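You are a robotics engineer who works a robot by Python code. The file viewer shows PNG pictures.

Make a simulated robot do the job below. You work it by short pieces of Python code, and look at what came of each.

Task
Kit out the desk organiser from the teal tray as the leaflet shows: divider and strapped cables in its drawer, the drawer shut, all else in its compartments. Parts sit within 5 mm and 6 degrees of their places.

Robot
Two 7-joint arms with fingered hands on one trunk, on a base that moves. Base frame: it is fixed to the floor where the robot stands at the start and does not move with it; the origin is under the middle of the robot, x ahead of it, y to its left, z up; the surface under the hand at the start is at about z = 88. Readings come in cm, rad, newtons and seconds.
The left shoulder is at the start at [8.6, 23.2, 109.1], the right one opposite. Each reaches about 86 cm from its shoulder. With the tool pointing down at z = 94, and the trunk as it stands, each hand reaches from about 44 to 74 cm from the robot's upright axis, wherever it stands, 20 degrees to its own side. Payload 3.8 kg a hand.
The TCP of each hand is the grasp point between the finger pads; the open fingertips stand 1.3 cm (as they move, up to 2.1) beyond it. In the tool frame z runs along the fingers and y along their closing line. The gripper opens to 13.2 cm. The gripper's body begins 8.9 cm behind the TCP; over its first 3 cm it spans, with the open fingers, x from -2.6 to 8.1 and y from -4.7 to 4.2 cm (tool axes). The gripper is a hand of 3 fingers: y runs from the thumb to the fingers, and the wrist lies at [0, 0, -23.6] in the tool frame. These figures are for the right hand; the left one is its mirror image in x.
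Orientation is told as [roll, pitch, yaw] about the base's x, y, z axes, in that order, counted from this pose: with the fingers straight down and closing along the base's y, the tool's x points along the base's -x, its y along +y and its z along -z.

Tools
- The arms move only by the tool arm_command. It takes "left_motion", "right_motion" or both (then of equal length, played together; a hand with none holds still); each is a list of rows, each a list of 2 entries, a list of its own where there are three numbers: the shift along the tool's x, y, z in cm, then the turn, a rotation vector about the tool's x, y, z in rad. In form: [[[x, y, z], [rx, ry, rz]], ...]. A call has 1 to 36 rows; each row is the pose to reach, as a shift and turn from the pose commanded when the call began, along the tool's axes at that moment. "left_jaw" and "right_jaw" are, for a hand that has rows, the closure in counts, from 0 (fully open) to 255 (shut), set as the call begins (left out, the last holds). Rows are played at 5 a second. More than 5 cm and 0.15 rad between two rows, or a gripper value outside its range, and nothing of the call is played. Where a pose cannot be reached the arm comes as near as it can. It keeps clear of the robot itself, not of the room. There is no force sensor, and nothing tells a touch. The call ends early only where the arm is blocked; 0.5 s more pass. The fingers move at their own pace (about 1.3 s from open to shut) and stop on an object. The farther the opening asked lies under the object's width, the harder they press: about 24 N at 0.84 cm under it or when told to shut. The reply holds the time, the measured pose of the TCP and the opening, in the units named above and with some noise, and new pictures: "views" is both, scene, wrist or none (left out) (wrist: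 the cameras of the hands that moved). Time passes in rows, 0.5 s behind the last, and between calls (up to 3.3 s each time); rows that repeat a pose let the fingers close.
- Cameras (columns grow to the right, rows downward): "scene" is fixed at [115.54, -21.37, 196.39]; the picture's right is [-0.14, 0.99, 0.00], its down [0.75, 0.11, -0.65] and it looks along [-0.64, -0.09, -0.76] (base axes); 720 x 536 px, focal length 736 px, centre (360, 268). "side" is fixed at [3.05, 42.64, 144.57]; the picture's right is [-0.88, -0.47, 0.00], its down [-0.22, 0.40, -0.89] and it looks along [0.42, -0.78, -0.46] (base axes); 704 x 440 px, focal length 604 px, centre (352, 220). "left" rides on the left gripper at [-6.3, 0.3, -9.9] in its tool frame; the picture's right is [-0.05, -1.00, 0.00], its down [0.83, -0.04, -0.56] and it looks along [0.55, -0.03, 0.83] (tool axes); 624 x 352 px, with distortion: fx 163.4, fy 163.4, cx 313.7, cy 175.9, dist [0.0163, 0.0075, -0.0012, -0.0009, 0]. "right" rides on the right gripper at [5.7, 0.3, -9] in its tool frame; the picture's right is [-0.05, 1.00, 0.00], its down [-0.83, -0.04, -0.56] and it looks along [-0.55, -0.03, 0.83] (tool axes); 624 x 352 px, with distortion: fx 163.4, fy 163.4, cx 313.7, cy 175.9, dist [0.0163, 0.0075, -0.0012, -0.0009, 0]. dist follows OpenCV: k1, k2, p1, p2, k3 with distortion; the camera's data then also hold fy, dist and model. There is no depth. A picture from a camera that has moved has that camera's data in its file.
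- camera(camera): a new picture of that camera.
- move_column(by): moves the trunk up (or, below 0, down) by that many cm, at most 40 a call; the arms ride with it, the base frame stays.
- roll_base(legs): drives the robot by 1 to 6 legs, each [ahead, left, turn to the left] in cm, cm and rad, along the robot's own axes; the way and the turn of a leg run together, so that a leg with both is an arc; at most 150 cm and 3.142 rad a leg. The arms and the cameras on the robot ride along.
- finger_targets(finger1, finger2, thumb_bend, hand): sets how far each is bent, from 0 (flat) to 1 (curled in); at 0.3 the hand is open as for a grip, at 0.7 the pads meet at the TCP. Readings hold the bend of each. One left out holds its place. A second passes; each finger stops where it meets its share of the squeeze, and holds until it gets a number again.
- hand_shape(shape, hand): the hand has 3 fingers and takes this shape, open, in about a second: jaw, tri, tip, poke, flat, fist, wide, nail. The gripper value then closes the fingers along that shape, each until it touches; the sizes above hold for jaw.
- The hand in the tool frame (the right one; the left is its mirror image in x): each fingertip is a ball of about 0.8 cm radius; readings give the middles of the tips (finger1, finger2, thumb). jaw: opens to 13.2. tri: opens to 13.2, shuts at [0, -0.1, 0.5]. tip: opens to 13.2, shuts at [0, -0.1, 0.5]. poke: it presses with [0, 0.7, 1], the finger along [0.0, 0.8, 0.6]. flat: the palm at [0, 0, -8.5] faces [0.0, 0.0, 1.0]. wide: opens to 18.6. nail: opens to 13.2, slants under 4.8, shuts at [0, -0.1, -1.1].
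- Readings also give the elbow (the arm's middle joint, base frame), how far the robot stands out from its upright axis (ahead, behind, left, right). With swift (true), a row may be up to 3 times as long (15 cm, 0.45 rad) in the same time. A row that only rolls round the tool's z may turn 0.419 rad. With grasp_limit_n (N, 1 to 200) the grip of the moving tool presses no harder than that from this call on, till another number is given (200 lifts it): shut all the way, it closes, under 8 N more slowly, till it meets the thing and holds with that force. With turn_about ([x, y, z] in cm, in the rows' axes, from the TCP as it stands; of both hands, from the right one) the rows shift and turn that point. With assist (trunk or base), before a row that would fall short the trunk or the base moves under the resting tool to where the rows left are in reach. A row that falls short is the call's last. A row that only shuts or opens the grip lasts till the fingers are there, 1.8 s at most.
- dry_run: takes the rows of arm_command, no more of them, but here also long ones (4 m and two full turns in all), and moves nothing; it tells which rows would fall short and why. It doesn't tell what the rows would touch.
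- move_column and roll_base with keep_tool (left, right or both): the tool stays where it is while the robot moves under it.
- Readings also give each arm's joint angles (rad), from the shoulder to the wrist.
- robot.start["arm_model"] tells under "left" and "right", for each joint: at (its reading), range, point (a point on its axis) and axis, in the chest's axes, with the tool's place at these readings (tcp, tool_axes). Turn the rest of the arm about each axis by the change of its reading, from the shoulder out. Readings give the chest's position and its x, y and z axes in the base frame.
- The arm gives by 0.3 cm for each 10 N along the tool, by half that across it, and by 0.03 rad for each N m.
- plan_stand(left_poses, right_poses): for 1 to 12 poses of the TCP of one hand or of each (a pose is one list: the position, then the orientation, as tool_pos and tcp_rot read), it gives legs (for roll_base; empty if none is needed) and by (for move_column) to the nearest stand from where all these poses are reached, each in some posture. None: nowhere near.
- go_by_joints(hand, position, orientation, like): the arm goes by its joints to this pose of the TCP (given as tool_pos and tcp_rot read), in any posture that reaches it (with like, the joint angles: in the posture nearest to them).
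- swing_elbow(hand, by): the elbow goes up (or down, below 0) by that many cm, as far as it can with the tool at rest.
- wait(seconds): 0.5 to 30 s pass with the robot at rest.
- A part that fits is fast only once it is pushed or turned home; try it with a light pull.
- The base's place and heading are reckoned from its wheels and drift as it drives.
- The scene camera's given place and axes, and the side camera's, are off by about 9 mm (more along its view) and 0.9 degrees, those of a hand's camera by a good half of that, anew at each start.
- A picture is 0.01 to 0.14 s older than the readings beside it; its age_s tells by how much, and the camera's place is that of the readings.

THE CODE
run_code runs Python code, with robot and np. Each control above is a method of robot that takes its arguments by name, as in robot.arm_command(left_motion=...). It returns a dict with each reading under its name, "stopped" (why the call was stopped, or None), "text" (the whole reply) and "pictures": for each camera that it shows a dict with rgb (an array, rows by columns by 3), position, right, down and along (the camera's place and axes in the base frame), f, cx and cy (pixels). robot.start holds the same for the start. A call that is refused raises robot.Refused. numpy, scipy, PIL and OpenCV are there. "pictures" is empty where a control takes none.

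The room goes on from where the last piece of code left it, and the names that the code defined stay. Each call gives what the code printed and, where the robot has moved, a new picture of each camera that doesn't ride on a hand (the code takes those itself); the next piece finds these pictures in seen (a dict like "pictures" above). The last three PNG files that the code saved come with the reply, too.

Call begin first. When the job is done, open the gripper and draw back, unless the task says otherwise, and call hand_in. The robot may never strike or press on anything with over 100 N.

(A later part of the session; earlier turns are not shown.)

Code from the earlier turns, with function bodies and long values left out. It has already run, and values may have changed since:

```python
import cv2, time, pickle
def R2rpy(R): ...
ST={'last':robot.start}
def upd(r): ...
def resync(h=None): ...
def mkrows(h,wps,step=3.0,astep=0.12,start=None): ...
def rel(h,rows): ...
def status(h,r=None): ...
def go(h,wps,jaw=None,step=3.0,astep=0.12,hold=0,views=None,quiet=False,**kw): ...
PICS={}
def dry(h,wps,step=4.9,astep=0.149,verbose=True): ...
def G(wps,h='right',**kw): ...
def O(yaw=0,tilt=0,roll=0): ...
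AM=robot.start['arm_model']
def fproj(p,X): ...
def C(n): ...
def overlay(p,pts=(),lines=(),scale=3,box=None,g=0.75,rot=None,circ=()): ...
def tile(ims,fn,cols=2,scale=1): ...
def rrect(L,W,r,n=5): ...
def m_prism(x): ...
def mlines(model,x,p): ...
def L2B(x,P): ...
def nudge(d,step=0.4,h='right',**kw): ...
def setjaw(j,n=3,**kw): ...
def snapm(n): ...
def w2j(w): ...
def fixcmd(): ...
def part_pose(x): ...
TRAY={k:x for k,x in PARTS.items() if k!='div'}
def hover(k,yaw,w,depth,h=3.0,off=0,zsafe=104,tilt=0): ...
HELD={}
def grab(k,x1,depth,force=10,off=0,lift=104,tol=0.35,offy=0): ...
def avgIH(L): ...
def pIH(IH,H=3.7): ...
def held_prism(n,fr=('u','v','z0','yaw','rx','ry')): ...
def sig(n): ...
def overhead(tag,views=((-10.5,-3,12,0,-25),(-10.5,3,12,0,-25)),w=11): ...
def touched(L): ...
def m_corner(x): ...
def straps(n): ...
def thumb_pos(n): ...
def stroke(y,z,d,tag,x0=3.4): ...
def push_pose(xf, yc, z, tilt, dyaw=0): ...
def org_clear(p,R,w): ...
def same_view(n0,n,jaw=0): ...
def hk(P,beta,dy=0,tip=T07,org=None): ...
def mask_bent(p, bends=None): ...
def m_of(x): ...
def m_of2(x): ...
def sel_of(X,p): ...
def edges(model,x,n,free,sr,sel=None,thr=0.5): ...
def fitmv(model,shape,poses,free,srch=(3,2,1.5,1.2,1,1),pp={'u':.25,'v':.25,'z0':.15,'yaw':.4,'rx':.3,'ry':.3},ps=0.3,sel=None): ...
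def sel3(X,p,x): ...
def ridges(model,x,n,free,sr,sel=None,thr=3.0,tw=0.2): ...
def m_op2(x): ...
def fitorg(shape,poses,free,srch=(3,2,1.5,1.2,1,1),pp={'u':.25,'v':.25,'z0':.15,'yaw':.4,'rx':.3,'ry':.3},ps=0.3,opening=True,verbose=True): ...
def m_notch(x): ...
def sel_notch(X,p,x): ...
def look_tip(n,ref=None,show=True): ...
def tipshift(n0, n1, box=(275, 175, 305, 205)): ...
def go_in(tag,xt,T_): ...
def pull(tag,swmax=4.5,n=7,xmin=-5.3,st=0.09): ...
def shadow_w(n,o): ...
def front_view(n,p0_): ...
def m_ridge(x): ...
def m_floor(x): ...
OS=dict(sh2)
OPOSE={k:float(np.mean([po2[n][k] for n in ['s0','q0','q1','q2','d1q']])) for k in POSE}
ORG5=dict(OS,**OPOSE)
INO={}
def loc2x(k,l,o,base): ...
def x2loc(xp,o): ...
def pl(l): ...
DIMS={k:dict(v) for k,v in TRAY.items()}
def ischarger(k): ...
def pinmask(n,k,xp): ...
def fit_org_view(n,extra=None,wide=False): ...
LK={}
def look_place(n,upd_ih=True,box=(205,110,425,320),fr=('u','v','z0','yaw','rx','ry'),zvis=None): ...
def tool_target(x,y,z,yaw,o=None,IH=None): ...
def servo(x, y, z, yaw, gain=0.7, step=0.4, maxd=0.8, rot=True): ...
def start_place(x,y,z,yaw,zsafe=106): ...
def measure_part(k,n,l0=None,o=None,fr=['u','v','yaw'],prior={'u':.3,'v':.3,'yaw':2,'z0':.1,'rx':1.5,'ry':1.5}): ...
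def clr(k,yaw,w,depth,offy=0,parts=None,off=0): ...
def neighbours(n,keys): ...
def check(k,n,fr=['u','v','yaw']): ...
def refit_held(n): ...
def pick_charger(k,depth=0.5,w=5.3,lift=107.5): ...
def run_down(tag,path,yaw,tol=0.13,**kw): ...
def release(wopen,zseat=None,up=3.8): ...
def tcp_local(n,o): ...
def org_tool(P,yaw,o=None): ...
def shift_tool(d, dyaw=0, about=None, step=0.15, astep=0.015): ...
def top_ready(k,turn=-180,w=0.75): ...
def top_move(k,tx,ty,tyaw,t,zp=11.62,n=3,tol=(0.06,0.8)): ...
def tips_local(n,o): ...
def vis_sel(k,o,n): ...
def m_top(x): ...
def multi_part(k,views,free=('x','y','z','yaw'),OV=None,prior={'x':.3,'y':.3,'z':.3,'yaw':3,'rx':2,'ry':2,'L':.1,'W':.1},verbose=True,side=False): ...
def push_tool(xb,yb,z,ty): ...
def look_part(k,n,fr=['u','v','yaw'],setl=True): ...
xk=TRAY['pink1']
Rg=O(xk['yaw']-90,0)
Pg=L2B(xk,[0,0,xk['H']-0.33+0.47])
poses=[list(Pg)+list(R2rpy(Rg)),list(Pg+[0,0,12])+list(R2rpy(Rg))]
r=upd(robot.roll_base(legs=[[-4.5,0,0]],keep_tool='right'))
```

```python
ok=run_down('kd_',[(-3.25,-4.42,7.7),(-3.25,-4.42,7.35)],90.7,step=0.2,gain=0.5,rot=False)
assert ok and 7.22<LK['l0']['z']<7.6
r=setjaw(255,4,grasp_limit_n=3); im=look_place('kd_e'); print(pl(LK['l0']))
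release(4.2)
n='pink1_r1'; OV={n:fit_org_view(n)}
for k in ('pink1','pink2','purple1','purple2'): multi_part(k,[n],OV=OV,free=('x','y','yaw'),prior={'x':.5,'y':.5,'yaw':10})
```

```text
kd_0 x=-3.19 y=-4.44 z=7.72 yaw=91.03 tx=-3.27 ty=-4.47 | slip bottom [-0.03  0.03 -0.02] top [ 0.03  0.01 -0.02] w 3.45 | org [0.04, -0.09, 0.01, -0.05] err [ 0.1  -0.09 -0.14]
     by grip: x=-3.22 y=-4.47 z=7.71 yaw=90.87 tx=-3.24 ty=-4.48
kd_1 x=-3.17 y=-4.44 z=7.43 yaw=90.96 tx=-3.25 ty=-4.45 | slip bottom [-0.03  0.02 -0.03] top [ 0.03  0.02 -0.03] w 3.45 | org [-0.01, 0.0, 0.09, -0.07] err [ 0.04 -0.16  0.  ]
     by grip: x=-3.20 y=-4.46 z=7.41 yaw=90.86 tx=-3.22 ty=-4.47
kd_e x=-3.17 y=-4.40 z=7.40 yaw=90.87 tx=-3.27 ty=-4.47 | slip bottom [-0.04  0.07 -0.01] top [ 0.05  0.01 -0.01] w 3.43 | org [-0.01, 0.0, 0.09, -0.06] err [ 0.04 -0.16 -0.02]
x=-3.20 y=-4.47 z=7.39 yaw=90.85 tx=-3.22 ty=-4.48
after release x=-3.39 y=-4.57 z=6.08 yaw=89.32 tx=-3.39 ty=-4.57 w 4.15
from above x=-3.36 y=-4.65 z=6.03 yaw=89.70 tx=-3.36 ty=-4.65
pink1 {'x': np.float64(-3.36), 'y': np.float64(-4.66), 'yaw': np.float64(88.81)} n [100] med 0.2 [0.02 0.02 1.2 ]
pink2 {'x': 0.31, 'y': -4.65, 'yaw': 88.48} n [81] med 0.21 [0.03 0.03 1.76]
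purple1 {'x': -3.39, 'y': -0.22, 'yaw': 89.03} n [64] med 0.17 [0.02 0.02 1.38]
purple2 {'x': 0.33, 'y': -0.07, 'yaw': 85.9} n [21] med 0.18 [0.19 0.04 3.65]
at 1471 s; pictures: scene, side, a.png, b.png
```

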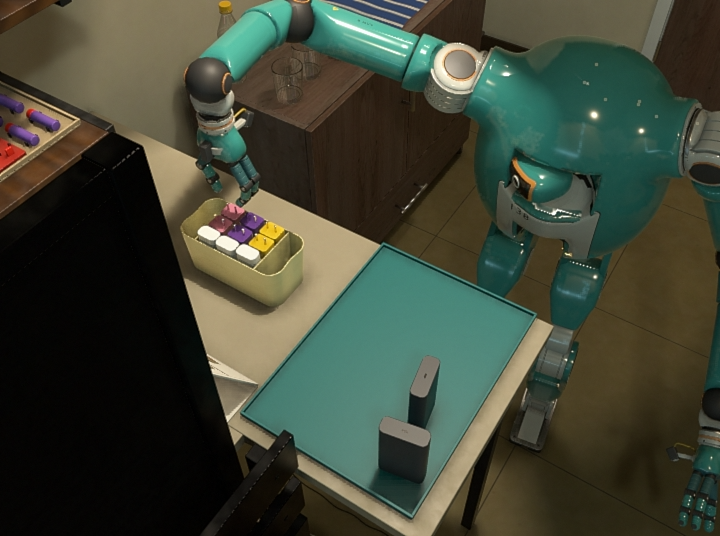

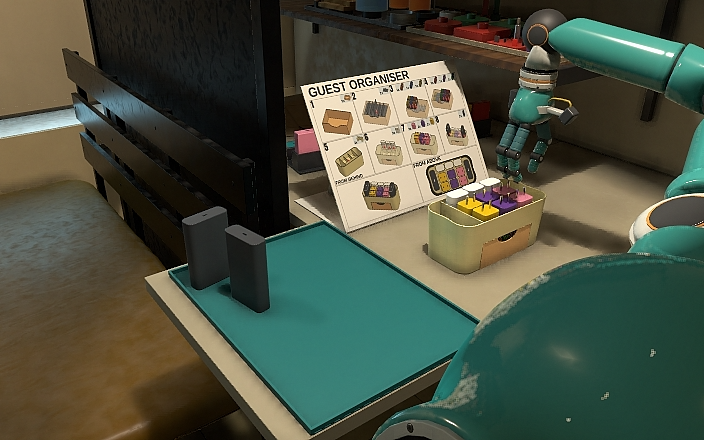

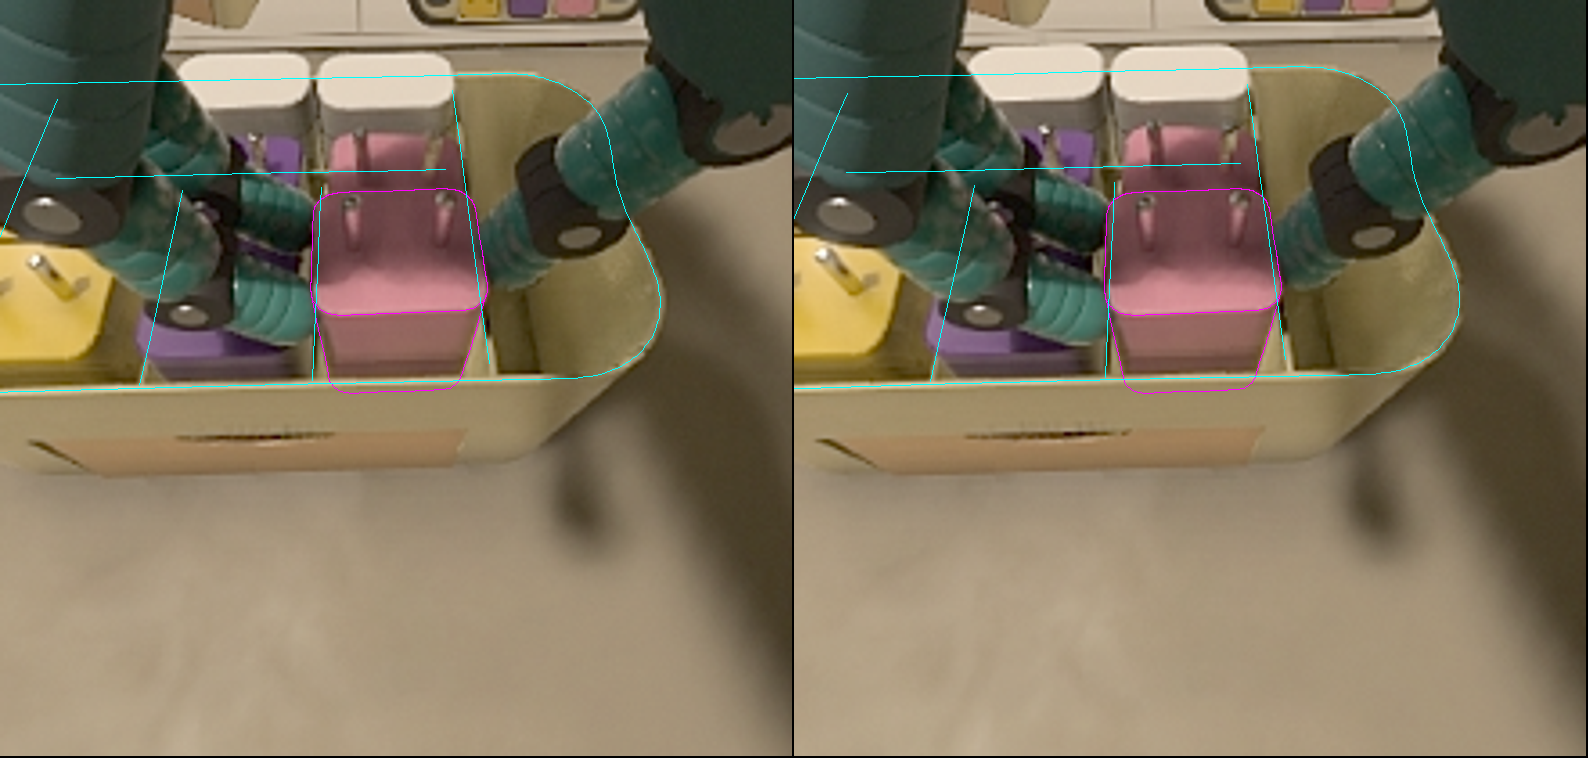

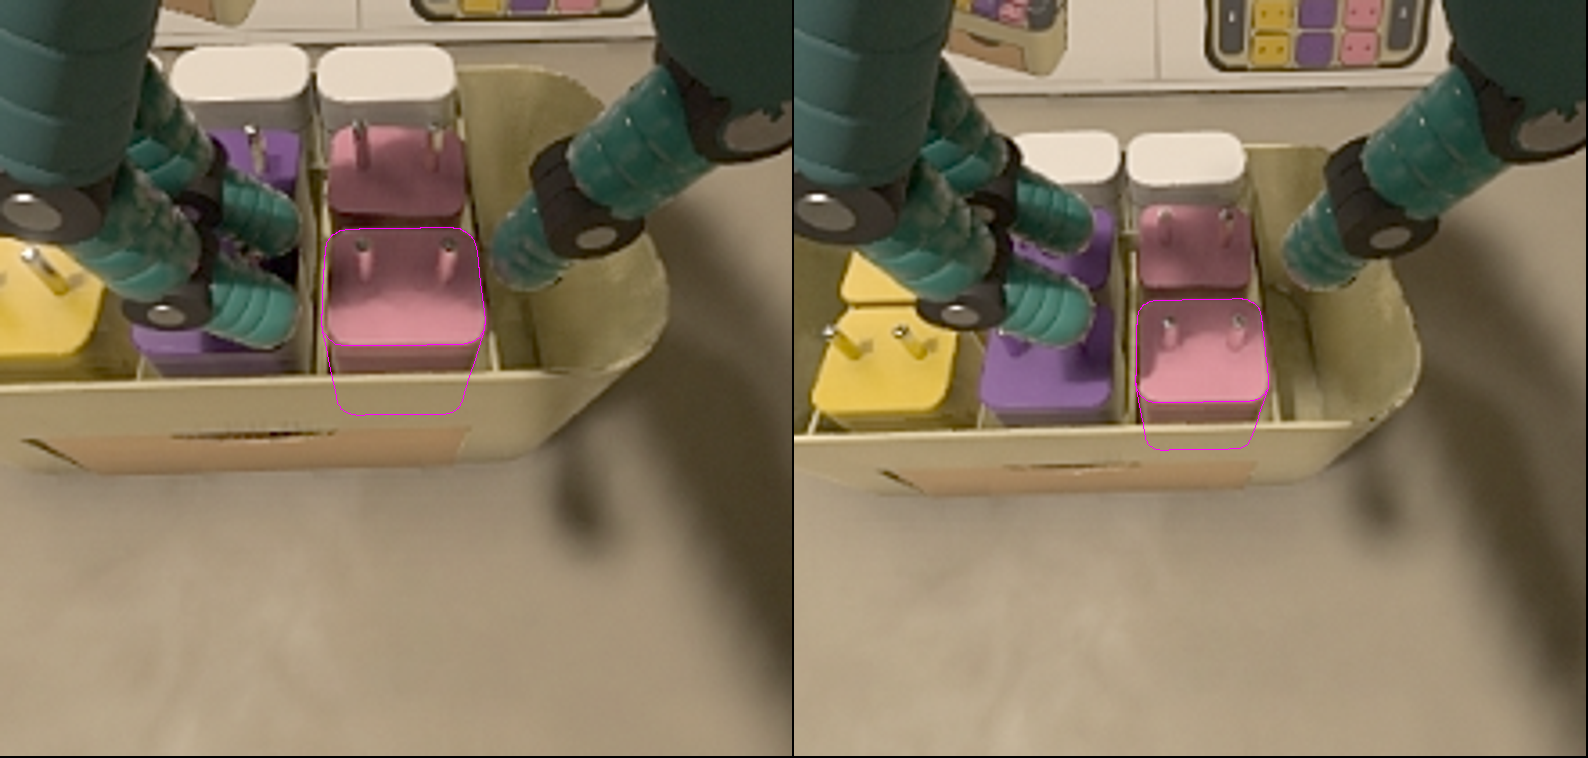

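```python
import inspect
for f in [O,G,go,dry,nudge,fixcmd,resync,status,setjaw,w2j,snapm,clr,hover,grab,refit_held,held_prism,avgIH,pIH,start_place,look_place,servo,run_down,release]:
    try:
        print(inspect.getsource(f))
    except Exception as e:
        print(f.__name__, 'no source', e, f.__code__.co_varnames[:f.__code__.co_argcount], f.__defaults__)
print(TRAY)
print(OS, ORG5, OPOSE)
status()
```

```text
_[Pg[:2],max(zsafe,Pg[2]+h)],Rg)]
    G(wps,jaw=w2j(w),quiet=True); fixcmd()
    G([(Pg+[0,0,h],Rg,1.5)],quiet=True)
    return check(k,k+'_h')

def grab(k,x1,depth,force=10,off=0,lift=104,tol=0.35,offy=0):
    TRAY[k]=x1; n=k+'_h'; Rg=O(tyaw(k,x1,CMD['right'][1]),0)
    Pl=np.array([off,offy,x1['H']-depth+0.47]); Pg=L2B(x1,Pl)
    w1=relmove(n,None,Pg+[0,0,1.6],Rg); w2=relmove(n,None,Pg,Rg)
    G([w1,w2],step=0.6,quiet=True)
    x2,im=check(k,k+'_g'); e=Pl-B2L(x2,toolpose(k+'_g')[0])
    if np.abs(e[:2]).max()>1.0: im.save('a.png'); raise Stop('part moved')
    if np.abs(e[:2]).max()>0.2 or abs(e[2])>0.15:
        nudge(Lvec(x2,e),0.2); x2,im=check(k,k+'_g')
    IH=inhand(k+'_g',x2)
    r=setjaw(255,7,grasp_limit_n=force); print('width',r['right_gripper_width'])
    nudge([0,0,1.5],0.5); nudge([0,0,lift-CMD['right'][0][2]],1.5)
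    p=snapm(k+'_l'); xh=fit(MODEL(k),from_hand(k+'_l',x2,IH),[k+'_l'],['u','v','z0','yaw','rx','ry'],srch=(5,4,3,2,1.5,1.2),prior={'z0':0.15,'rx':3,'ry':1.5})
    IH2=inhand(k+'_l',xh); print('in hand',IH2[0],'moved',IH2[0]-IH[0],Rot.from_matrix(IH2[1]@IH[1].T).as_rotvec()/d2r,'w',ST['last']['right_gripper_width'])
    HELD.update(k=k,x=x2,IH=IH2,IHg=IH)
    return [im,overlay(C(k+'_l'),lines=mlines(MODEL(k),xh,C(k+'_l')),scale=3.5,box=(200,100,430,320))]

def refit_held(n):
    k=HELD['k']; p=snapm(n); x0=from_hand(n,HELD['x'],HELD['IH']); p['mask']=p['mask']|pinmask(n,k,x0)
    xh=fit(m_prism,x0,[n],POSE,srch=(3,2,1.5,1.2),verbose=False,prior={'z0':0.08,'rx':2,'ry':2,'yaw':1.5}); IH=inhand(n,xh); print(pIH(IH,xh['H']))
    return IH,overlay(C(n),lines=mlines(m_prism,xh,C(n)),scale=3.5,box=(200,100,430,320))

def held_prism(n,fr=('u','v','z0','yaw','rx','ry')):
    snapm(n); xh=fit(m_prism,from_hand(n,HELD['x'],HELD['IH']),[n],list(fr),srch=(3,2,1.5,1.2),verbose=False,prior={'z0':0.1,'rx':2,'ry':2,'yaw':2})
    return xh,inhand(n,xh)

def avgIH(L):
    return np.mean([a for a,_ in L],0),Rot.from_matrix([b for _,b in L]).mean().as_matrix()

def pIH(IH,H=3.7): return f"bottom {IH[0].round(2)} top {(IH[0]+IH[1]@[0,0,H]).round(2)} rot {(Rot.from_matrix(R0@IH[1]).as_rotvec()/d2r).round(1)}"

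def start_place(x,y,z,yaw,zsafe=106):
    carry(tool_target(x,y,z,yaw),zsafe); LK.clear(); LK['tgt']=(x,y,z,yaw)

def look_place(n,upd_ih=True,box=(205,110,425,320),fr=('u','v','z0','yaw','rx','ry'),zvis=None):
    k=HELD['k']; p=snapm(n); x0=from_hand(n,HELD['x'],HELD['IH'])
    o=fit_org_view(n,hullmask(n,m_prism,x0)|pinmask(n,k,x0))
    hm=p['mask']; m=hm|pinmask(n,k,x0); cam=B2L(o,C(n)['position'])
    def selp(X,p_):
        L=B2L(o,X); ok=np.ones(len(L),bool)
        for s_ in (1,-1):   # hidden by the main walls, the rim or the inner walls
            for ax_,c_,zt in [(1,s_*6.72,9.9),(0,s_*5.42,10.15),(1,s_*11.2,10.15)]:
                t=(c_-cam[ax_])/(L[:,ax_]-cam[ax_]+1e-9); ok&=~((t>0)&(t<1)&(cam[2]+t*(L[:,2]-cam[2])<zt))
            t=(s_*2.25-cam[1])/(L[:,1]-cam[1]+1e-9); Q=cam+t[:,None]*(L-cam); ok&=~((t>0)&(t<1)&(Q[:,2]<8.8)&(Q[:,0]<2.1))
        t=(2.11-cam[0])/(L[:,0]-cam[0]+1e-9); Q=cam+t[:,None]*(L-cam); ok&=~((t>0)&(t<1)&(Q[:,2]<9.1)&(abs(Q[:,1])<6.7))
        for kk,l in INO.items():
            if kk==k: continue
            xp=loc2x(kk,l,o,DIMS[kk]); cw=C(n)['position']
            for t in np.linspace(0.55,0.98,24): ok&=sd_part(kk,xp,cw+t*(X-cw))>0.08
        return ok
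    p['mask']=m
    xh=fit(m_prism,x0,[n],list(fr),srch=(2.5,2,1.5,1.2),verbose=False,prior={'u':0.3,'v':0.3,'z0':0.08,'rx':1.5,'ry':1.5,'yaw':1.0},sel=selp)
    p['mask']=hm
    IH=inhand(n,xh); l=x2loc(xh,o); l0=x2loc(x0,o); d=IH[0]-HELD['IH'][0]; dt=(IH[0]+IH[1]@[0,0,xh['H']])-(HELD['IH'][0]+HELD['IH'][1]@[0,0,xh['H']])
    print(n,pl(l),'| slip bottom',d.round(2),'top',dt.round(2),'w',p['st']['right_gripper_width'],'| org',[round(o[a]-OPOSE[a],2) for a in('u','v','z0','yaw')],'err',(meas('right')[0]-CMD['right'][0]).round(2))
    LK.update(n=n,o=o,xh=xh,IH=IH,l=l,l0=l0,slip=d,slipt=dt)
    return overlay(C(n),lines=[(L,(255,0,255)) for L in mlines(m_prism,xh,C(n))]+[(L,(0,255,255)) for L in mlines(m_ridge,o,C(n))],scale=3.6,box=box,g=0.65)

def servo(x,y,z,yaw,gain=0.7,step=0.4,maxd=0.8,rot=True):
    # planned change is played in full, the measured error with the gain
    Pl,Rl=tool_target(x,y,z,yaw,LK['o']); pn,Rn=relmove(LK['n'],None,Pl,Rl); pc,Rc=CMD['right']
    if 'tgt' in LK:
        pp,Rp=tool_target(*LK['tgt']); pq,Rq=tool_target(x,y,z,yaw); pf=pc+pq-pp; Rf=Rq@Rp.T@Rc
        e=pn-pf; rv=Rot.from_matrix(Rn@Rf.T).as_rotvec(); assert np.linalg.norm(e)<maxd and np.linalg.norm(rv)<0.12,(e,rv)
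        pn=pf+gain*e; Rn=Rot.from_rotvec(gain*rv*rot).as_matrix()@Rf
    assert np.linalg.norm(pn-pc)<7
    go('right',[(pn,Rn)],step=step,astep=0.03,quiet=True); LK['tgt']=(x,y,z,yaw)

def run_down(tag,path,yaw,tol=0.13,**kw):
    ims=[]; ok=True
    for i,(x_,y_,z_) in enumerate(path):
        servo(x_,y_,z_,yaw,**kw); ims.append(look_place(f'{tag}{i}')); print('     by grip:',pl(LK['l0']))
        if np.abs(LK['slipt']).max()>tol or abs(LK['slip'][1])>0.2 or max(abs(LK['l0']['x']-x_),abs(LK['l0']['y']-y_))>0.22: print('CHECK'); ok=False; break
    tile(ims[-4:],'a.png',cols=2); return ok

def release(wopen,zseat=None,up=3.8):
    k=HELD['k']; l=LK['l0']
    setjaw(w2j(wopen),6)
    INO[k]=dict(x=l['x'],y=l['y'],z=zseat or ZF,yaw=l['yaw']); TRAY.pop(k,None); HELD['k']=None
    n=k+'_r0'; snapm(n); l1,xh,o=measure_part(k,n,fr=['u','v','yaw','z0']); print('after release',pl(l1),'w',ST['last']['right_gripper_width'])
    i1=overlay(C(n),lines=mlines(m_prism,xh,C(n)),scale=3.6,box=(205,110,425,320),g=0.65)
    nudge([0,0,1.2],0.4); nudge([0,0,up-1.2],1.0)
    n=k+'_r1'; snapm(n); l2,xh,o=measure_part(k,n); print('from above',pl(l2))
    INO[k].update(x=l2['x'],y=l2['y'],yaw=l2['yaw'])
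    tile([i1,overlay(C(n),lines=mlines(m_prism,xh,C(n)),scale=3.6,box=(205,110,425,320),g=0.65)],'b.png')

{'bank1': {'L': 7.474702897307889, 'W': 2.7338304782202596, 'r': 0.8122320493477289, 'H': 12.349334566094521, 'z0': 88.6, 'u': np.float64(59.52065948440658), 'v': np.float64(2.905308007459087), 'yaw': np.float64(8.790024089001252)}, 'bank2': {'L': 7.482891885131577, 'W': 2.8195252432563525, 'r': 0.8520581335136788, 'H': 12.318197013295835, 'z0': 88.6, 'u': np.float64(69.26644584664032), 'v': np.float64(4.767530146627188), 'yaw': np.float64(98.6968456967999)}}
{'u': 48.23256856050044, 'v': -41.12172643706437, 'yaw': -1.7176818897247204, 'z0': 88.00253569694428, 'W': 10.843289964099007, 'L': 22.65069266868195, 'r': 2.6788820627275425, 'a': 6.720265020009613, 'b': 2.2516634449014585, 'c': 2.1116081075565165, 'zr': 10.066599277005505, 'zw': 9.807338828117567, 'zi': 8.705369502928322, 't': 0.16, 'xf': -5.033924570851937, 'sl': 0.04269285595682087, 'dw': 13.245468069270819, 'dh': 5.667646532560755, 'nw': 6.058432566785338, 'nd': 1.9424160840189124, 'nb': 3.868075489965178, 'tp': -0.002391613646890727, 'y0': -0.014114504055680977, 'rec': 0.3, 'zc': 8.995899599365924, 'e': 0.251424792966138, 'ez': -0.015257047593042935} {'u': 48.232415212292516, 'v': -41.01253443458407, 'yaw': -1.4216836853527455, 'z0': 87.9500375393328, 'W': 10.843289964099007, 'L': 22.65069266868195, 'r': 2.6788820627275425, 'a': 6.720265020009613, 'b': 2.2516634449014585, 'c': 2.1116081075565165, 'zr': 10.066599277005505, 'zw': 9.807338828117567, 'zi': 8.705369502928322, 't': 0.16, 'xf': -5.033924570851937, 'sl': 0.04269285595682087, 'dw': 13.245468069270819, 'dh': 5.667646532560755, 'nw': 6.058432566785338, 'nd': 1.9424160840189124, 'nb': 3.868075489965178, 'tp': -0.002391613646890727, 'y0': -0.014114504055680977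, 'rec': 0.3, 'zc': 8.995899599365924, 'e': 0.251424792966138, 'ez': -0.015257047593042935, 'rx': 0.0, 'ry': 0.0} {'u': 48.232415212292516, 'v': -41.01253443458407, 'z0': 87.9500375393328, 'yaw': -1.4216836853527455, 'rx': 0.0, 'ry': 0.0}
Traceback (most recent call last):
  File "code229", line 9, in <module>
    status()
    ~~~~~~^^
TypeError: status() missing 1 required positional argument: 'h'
at 1471 s; pictures: none, as the robot has not moved
```

```python
import os
print(os.getcwd(),[f for f in os.listdir('.') if f.endswith('.png')])
print(list(PICS.keys())[:60])
print(status('right'))
from PIL import Image
s=robot.camera(camera='scene')['pictures']['scene']
Image.fromarray(s['rgb']).resize((1440,1072),Image.LANCZOS).save('a.png')
p=snapm('ctx0'); Image.fromarray(C('ctx0')['rgb']).resize((1248,704),Image.LANCZOS).save('b.png')
```

```text
/workdir/runs/start0 ['lf5.png', 'a.png', 'c.png', 'z8875.png', 'z8830.png', 't14.png', 'left.png', 'b.png', 'right.png']
['lf1', 'lf2', 'lf3', 'lf4', 'lf5', 'o1', 'o2', 't1', 't2', 't3', 't4', 't5', 't6', 't7', 't8', 't9', 't10', 't11', 't12', 't13', 't14', 'R_0', 'd0', 'd1', 'd2', 'd3', 'poke', 'fb0.00', 'fb0.15', 'fb0.30', 'fb0.45', 'fb0.60', 'fb0.70', 'fb0.85', 'fb1.00', 'h1', 'h2', 'h3', 'h3b', 'h4', 'h5', 'h6', 'd4', 'd5', 'k1', 'k2', 'k3', 'k4', 'k5', 'kp', 'kq', 'k9', 'e1', 'e2', 'e3', 'e4', 'jaw222', 'tip222', 'nail150', 'nail222']
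right t=1471.2 pos [ 23.04 -59.36 104.23] err [ 0.25  0.01 -0.03] rot_err [-0.003, 0.002, -0.001] w 4.13 q [1.55, 1.826, -1.033, 1.559, 1.848, -1.705, -1.335] elb [-5.73, -51.89, 122.73] stopped None
at 1472 s; pictures: scene, side, a.png, b.png
```

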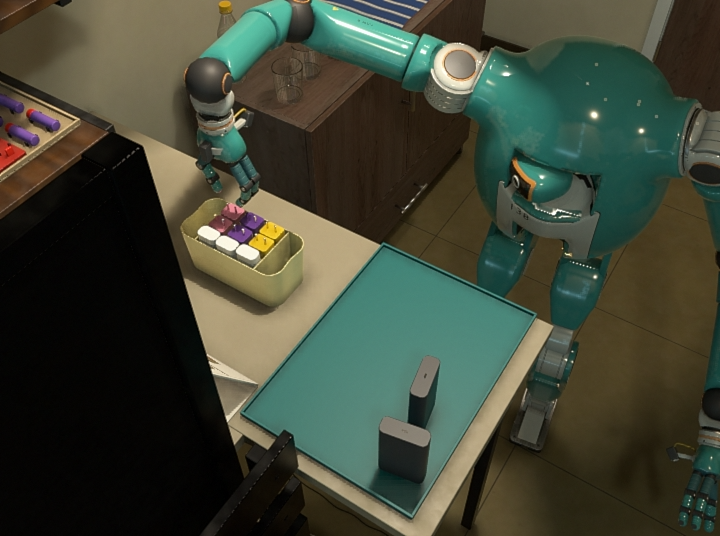

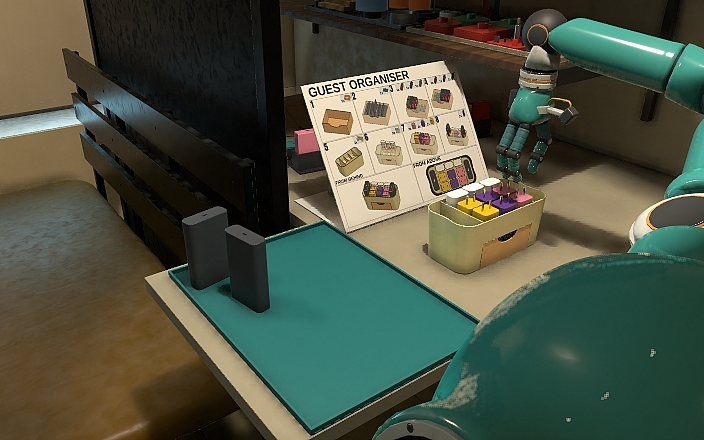

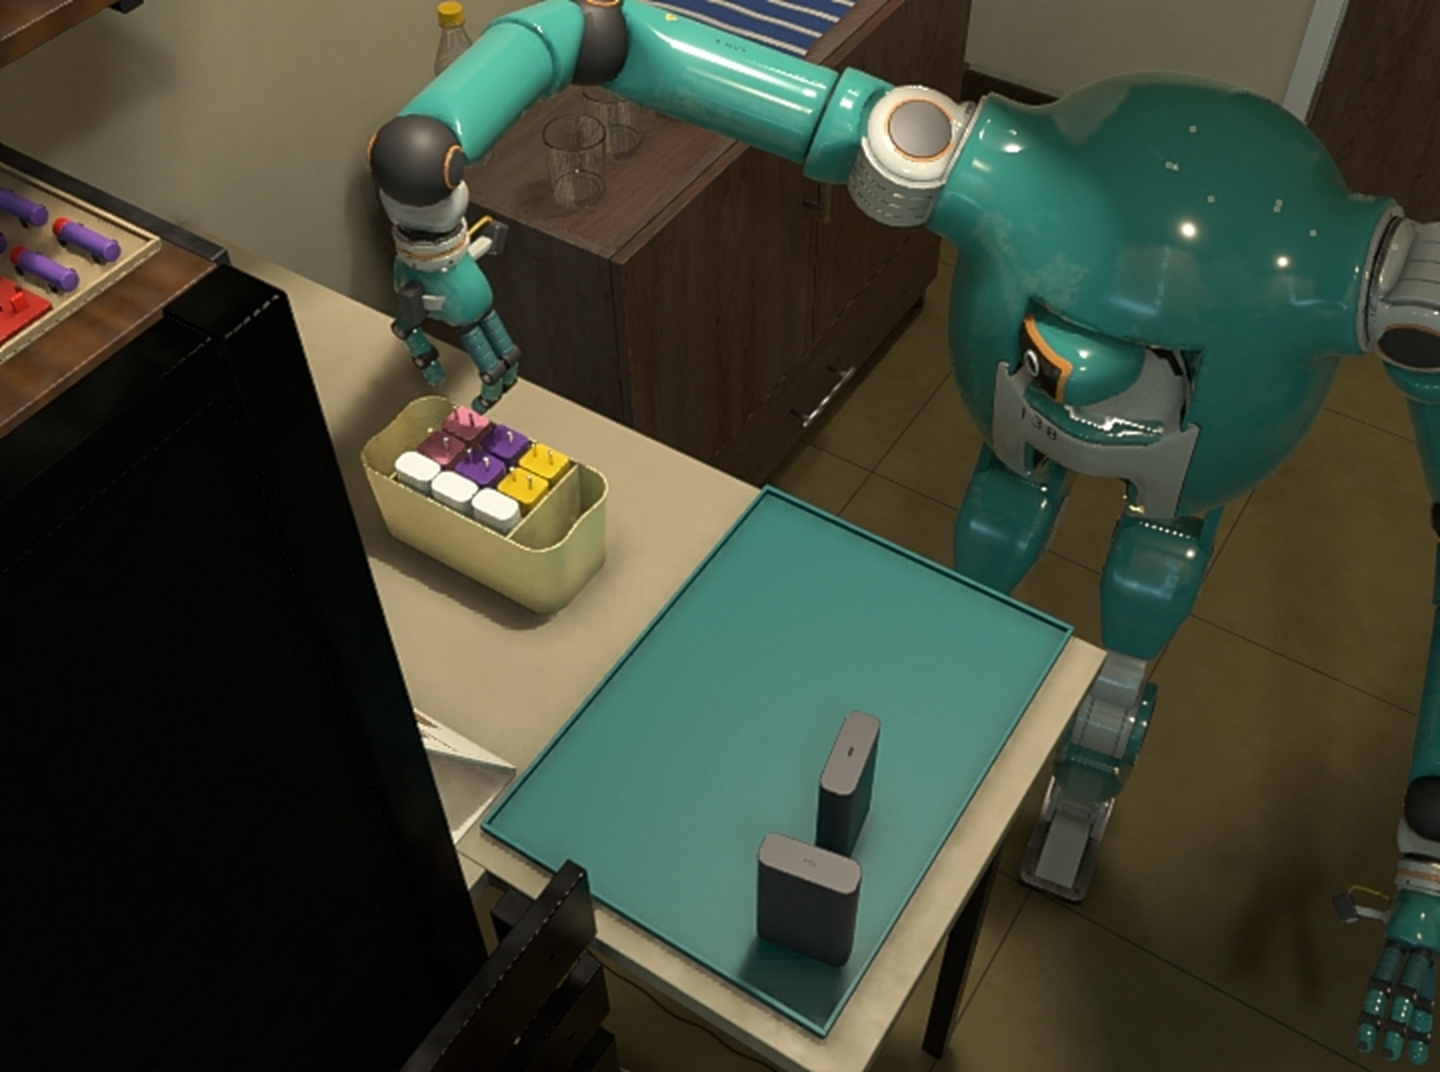

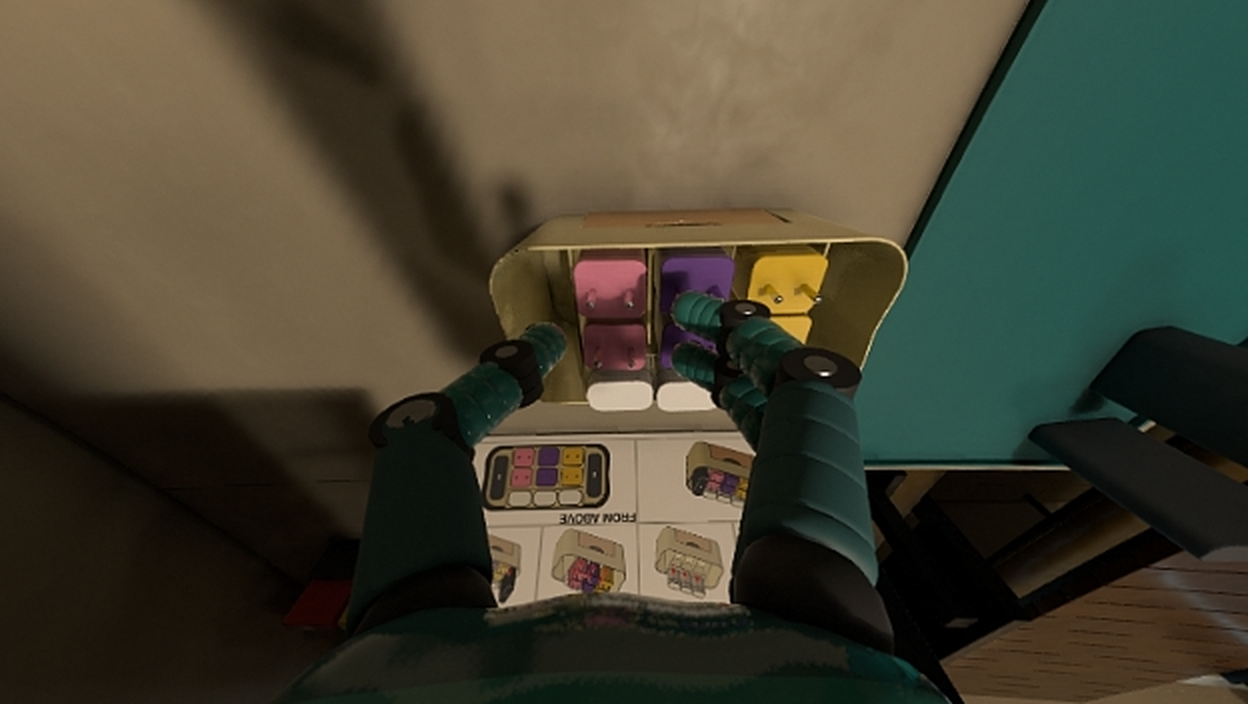

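View /workdir/runs/start0/lf5.png

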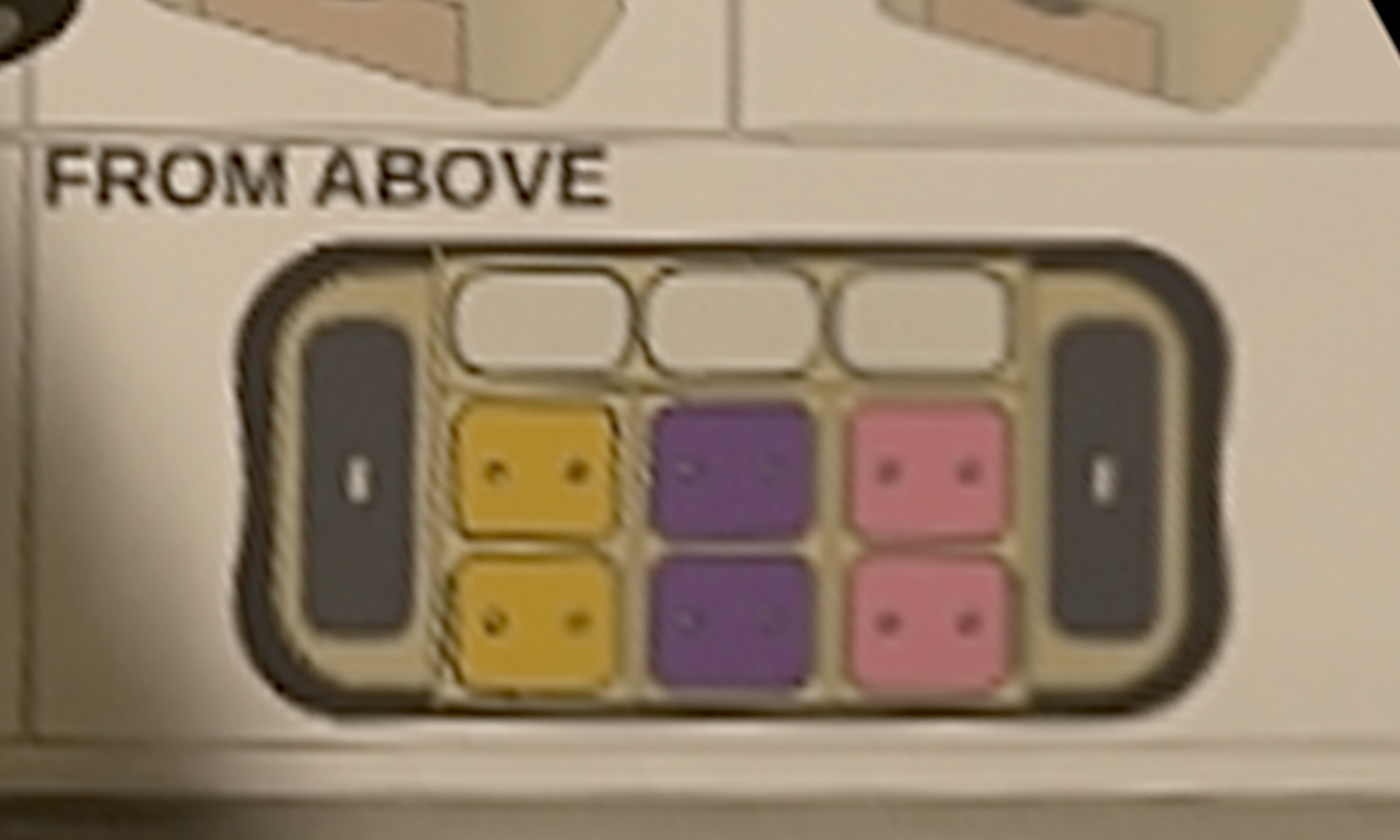

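```python
fixcmd()
G([org_tool([-3.0,-4.0,17],0)],jaw=w2j(11),quiet=True,hold=3)
G([org_tool([-2.5,-3.5,17],45),org_tool([-2.0,-3.0,17],90)],quiet=True); fixcmd()
G([org_tool([-2.0,-3.0,15.2],90)],step=1,quiet=True)
snapm('sv0'); OV={'sv0':fit_org_view('sv0')}
G([org_tool([-2.0,1.5,15.2],90)],step=1.5,quiet=True)
snapm('sv1'); OV['sv1']=fit_org_view('sv1')
for n in OV: print(n,[round(OV[n][a]-OPOSE[a],2) for a in('u','v','z0','yaw')])
PR={'x':.5,'y':.5,'yaw':10,'z':.3}
ims=[]
for n,ks in [('sv0',['pink1','pink2','purple1','purple2']),('sv1',['purple1','purple2','yellow1','yellow2'])]:
    L=[]
    for k in ks:
        l=multi_part(k,[n],free=('x','y','yaw'),OV=OV,prior=PR); L+=mlines(m_prism,loc2x(k,l,OV[n],DIMS[k]),C(n))[:1]
    ims.append(overlay(C(n),lines=L,scale=4,box=(200,90,430,310),g=0.6))
tile(ims,'a.png',cols=2)
```

```text
sv0 [-0.08, -0.05, 0.06, 0.12]
sv1 [-0.09, -0.02, 0.14, -0.01]
pink1 {'x': np.float64(-3.3), 'y': np.float64(-4.6), 'yaw': np.float64(91.74)} n [90] med 0.34 [0.02 0.02 1.13]
pink2 {'x': 0.27, 'y': -4.62, 'yaw': 85.73} n [93] med 0.14 [0.02 0.02 0.95]
purple1 {'x': -3.38, 'y': -0.13, 'yaw': 89.9} n [88] med 0.22 [0.02 0.03 1.37]
purple2 {'x': 0.37, 'y': 0.05, 'yaw': 88.82} n [90] med 0.14 [0.02 0.03 1.38]
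purple1 {'x': -3.37, 'y': -0.15, 'yaw': 89.24} n [93] med 0.18 [0.02 0.02 1.06]
purple2 {'x': 0.31, 'y': 0.07, 'yaw': 87.71} n [92] med 0.15 [0.02 0.02 0.98]
yellow1 {'x': -3.33, 'y': 4.54, 'yaw': 89.68} n [91] med 0.16 [0.02 0.03 1.39]
yellow2 {'x': 0.1, 'y': 4.78, 'yaw': 91.18} n [89] med 0.19 [0.02 0.03 1.5 ]
at 1479 s; pictures: scene, side, a.png
```

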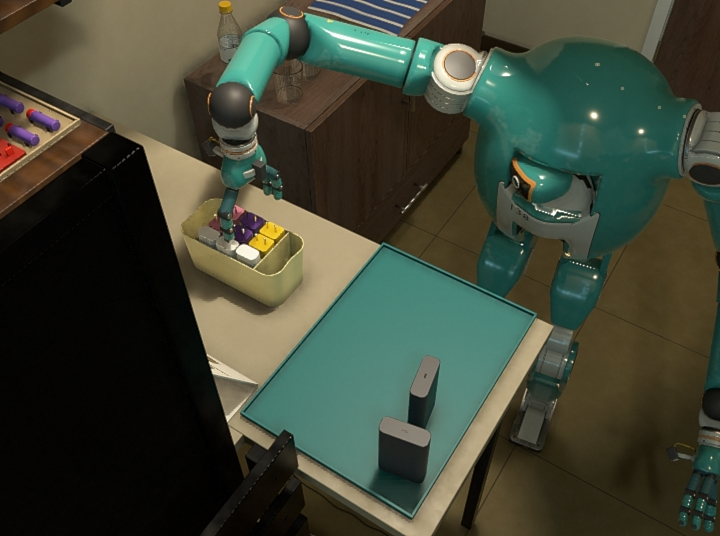

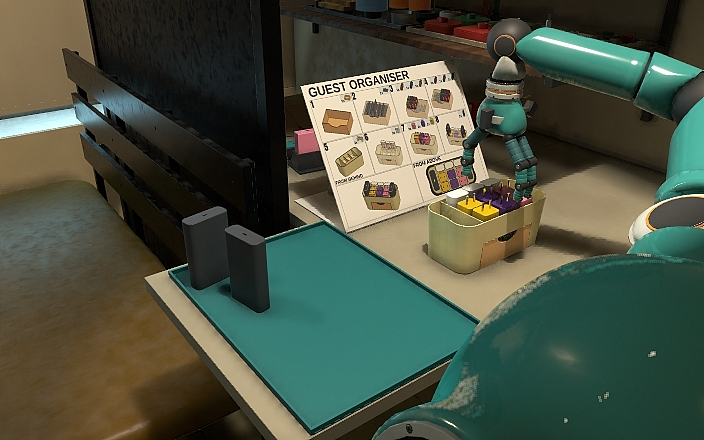

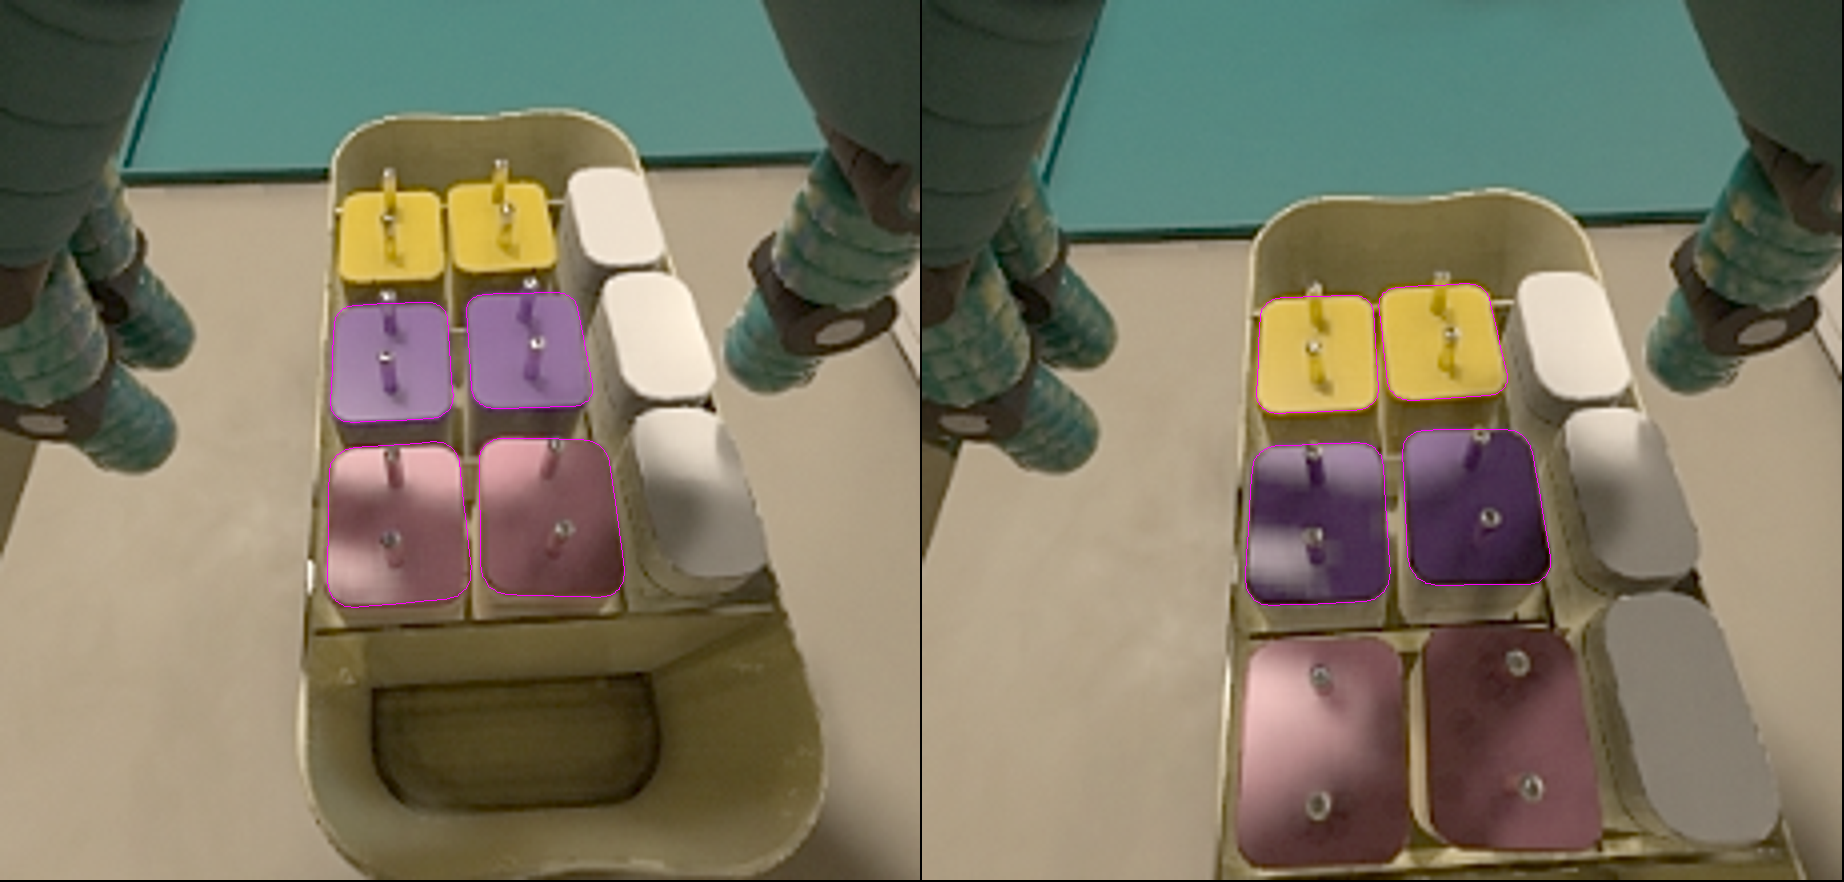

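```python
G([org_tool([0.2,0.0,14.6],90)],step=1.0,quiet=True)
snapm('sv2'); OV['sv2']=fit_org_view('sv2')
G([org_tool([0.2,-3.0,14.6],90)],step=1.0,quiet=True)
snapm('sv3'); OV['sv3']=fit_org_view('sv3')
for n in ['ctx0','kp4','pink1_r1']: OV[n]=fit_org_view(n)
for k in ['pink2','pink1']:
    for n in ['sv0','sv1','sv2','sv3','ctx0','pink1_r1']+(['kp4'] if k=='pink2' else []):
        print(n,end=' '); multi_part(k,[n],free=('x','y','yaw'),OV=OV,prior=PR)
    l=multi_part(k,['sv0','sv1','sv2','sv3'],free=('x','y','z','yaw'),OV=OV,prior=PR)
    INO[k].update(x=l['x'],y=l['y'],yaw=l['yaw'])
def ortho(n,o,z,xr=(-7,7),yr=(-12.5,12.5),s=50,g=0.65):
    xs=np.arange(xr[1],xr[0],-1/s); ys=np.arange(yr[1],yr[0],-1/s)
    Xg,Yg=np.meshgrid(xs,ys,indexing='ij'); Po,Ro=part_pose(o)
    P=np.c_[Xg.ravel(),Yg.ravel(),np.full(Xg.size,z)]@Ro.T+Po
    uv=fproj(C(n),P)[0].astype(np.float32)
    im=cv2.remap(C(n)['rgb'],uv[:,0].reshape(Xg.shape),uv[:,1].reshape(Xg.shape),cv2.INTER_CUBIC)
    return (255*(im/255.)**g).astype(np.uint8)
ims=[]
for n in ['sv2','sv3','kp4']:
    im=ortho(n,OV[n],10.88,(-6,6),(-8,0.5),70)
    for k in ['pink1','pink2']:
        x0=0.23 if k=='pink2' else -3.27
        o=rrect(DIMS[k]['L'],DIMS[k]['W'],DIMS[k]['r']); q=np.c_[(0.5-(-4.5+o[:,0]))*70,(6-(x0+o[:,1]))*70]
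        cv2.polylines(im,[np.round(q).astype(np.int32)],True,(0,255,255),1)
    ims.append(Image.fromarray(im))
tile(ims,'a.png',cols=3)
```

```text
sv0 pink2 {'x': 0.27, 'y': -4.62, 'yaw': 85.73} n [93] med 0.14 [0.02 0.02 0.95]
sv1 pink2 {'x': 0.27, 'y': -4.62, 'yaw': 86.57} n [94] med 0.19 [0.01 0.01 0.68]
sv2 pink2 {'x': 0.36, 'y': -4.63, 'yaw': 88.29} n [96] med 0.33 [0.01 0.01 0.76]
sv3 pink2 {'x': 0.3, 'y': -4.66, 'yaw': 86.41} n [92] med 0.23 [0.02 0.02 0.99]
ctx0 pink2 {'x': 0.31, 'y': -4.65, 'yaw': 88.25} n [83] med 0.23 [0.03 0.03 1.83]
pink1_r1 pink2 {'x': 0.31, 'y': -4.65, 'yaw': 88.48} n [81] med 0.21 [0.03 0.03 1.76]
kp4 pink2 {'x': 0.3, 'y': -4.72, 'yaw': 87.75} n [84] med 0.35 [0.01 0.02 0.91]
pink2 {'x': 0.28, 'y': -4.63, 'z': 6.01, 'yaw': 86.1} n [93, 94, 86, 92] med 0.23 [0.01 0.01 0.03 0.43]
sv0 pink1 {'x': np.float64(-3.3), 'y': np.float64(-4.6), 'yaw': np.float64(91.74)} n [90] med 0.34 [0.02 0.02 1.13]
sv1 pink1 {'x': np.float64(-3.27), 'y': np.float64(-4.65), 'yaw': np.float64(88.67)} n [98] med 0.24 [0.01 0.01 0.7 ]
sv2 pink1 {'x': np.float64(-3.33), 'y': np.float64(-4.64), 'yaw': np.float64(83.72)} n [91] med 0.36 [0.01 0.01 0.84]
sv3 pink1 {'x': np.float64(-3.37), 'y': np.float64(-4.69), 'yaw': np.float64(86.47)} n [89] med 0.17 [0.02 0.02 0.96]
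ctx0 pink1 {'x': np.float64(-3.36), 'y': np.float64(-4.65), 'yaw': np.float64(88.91)} n [100] med 0.18 [0.02 0.02 1.19]
pink1_r1 pink1 {'x': np.float64(-3.36), 'y': np.float64(-4.66), 'yaw': np.float64(88.81)} n [100] med 0.2 [0.02 0.02 1.2 ]
pink1 {'x': np.float64(-3.29), 'y': np.float64(-4.67), 'z': 5.98, 'yaw': np.float64(88.68)} n [93, 91, 90, 90] med 0.29 [0.01 0.01 0.03 0.45]
at 1482 s; pictures: scene, side, a.png
```

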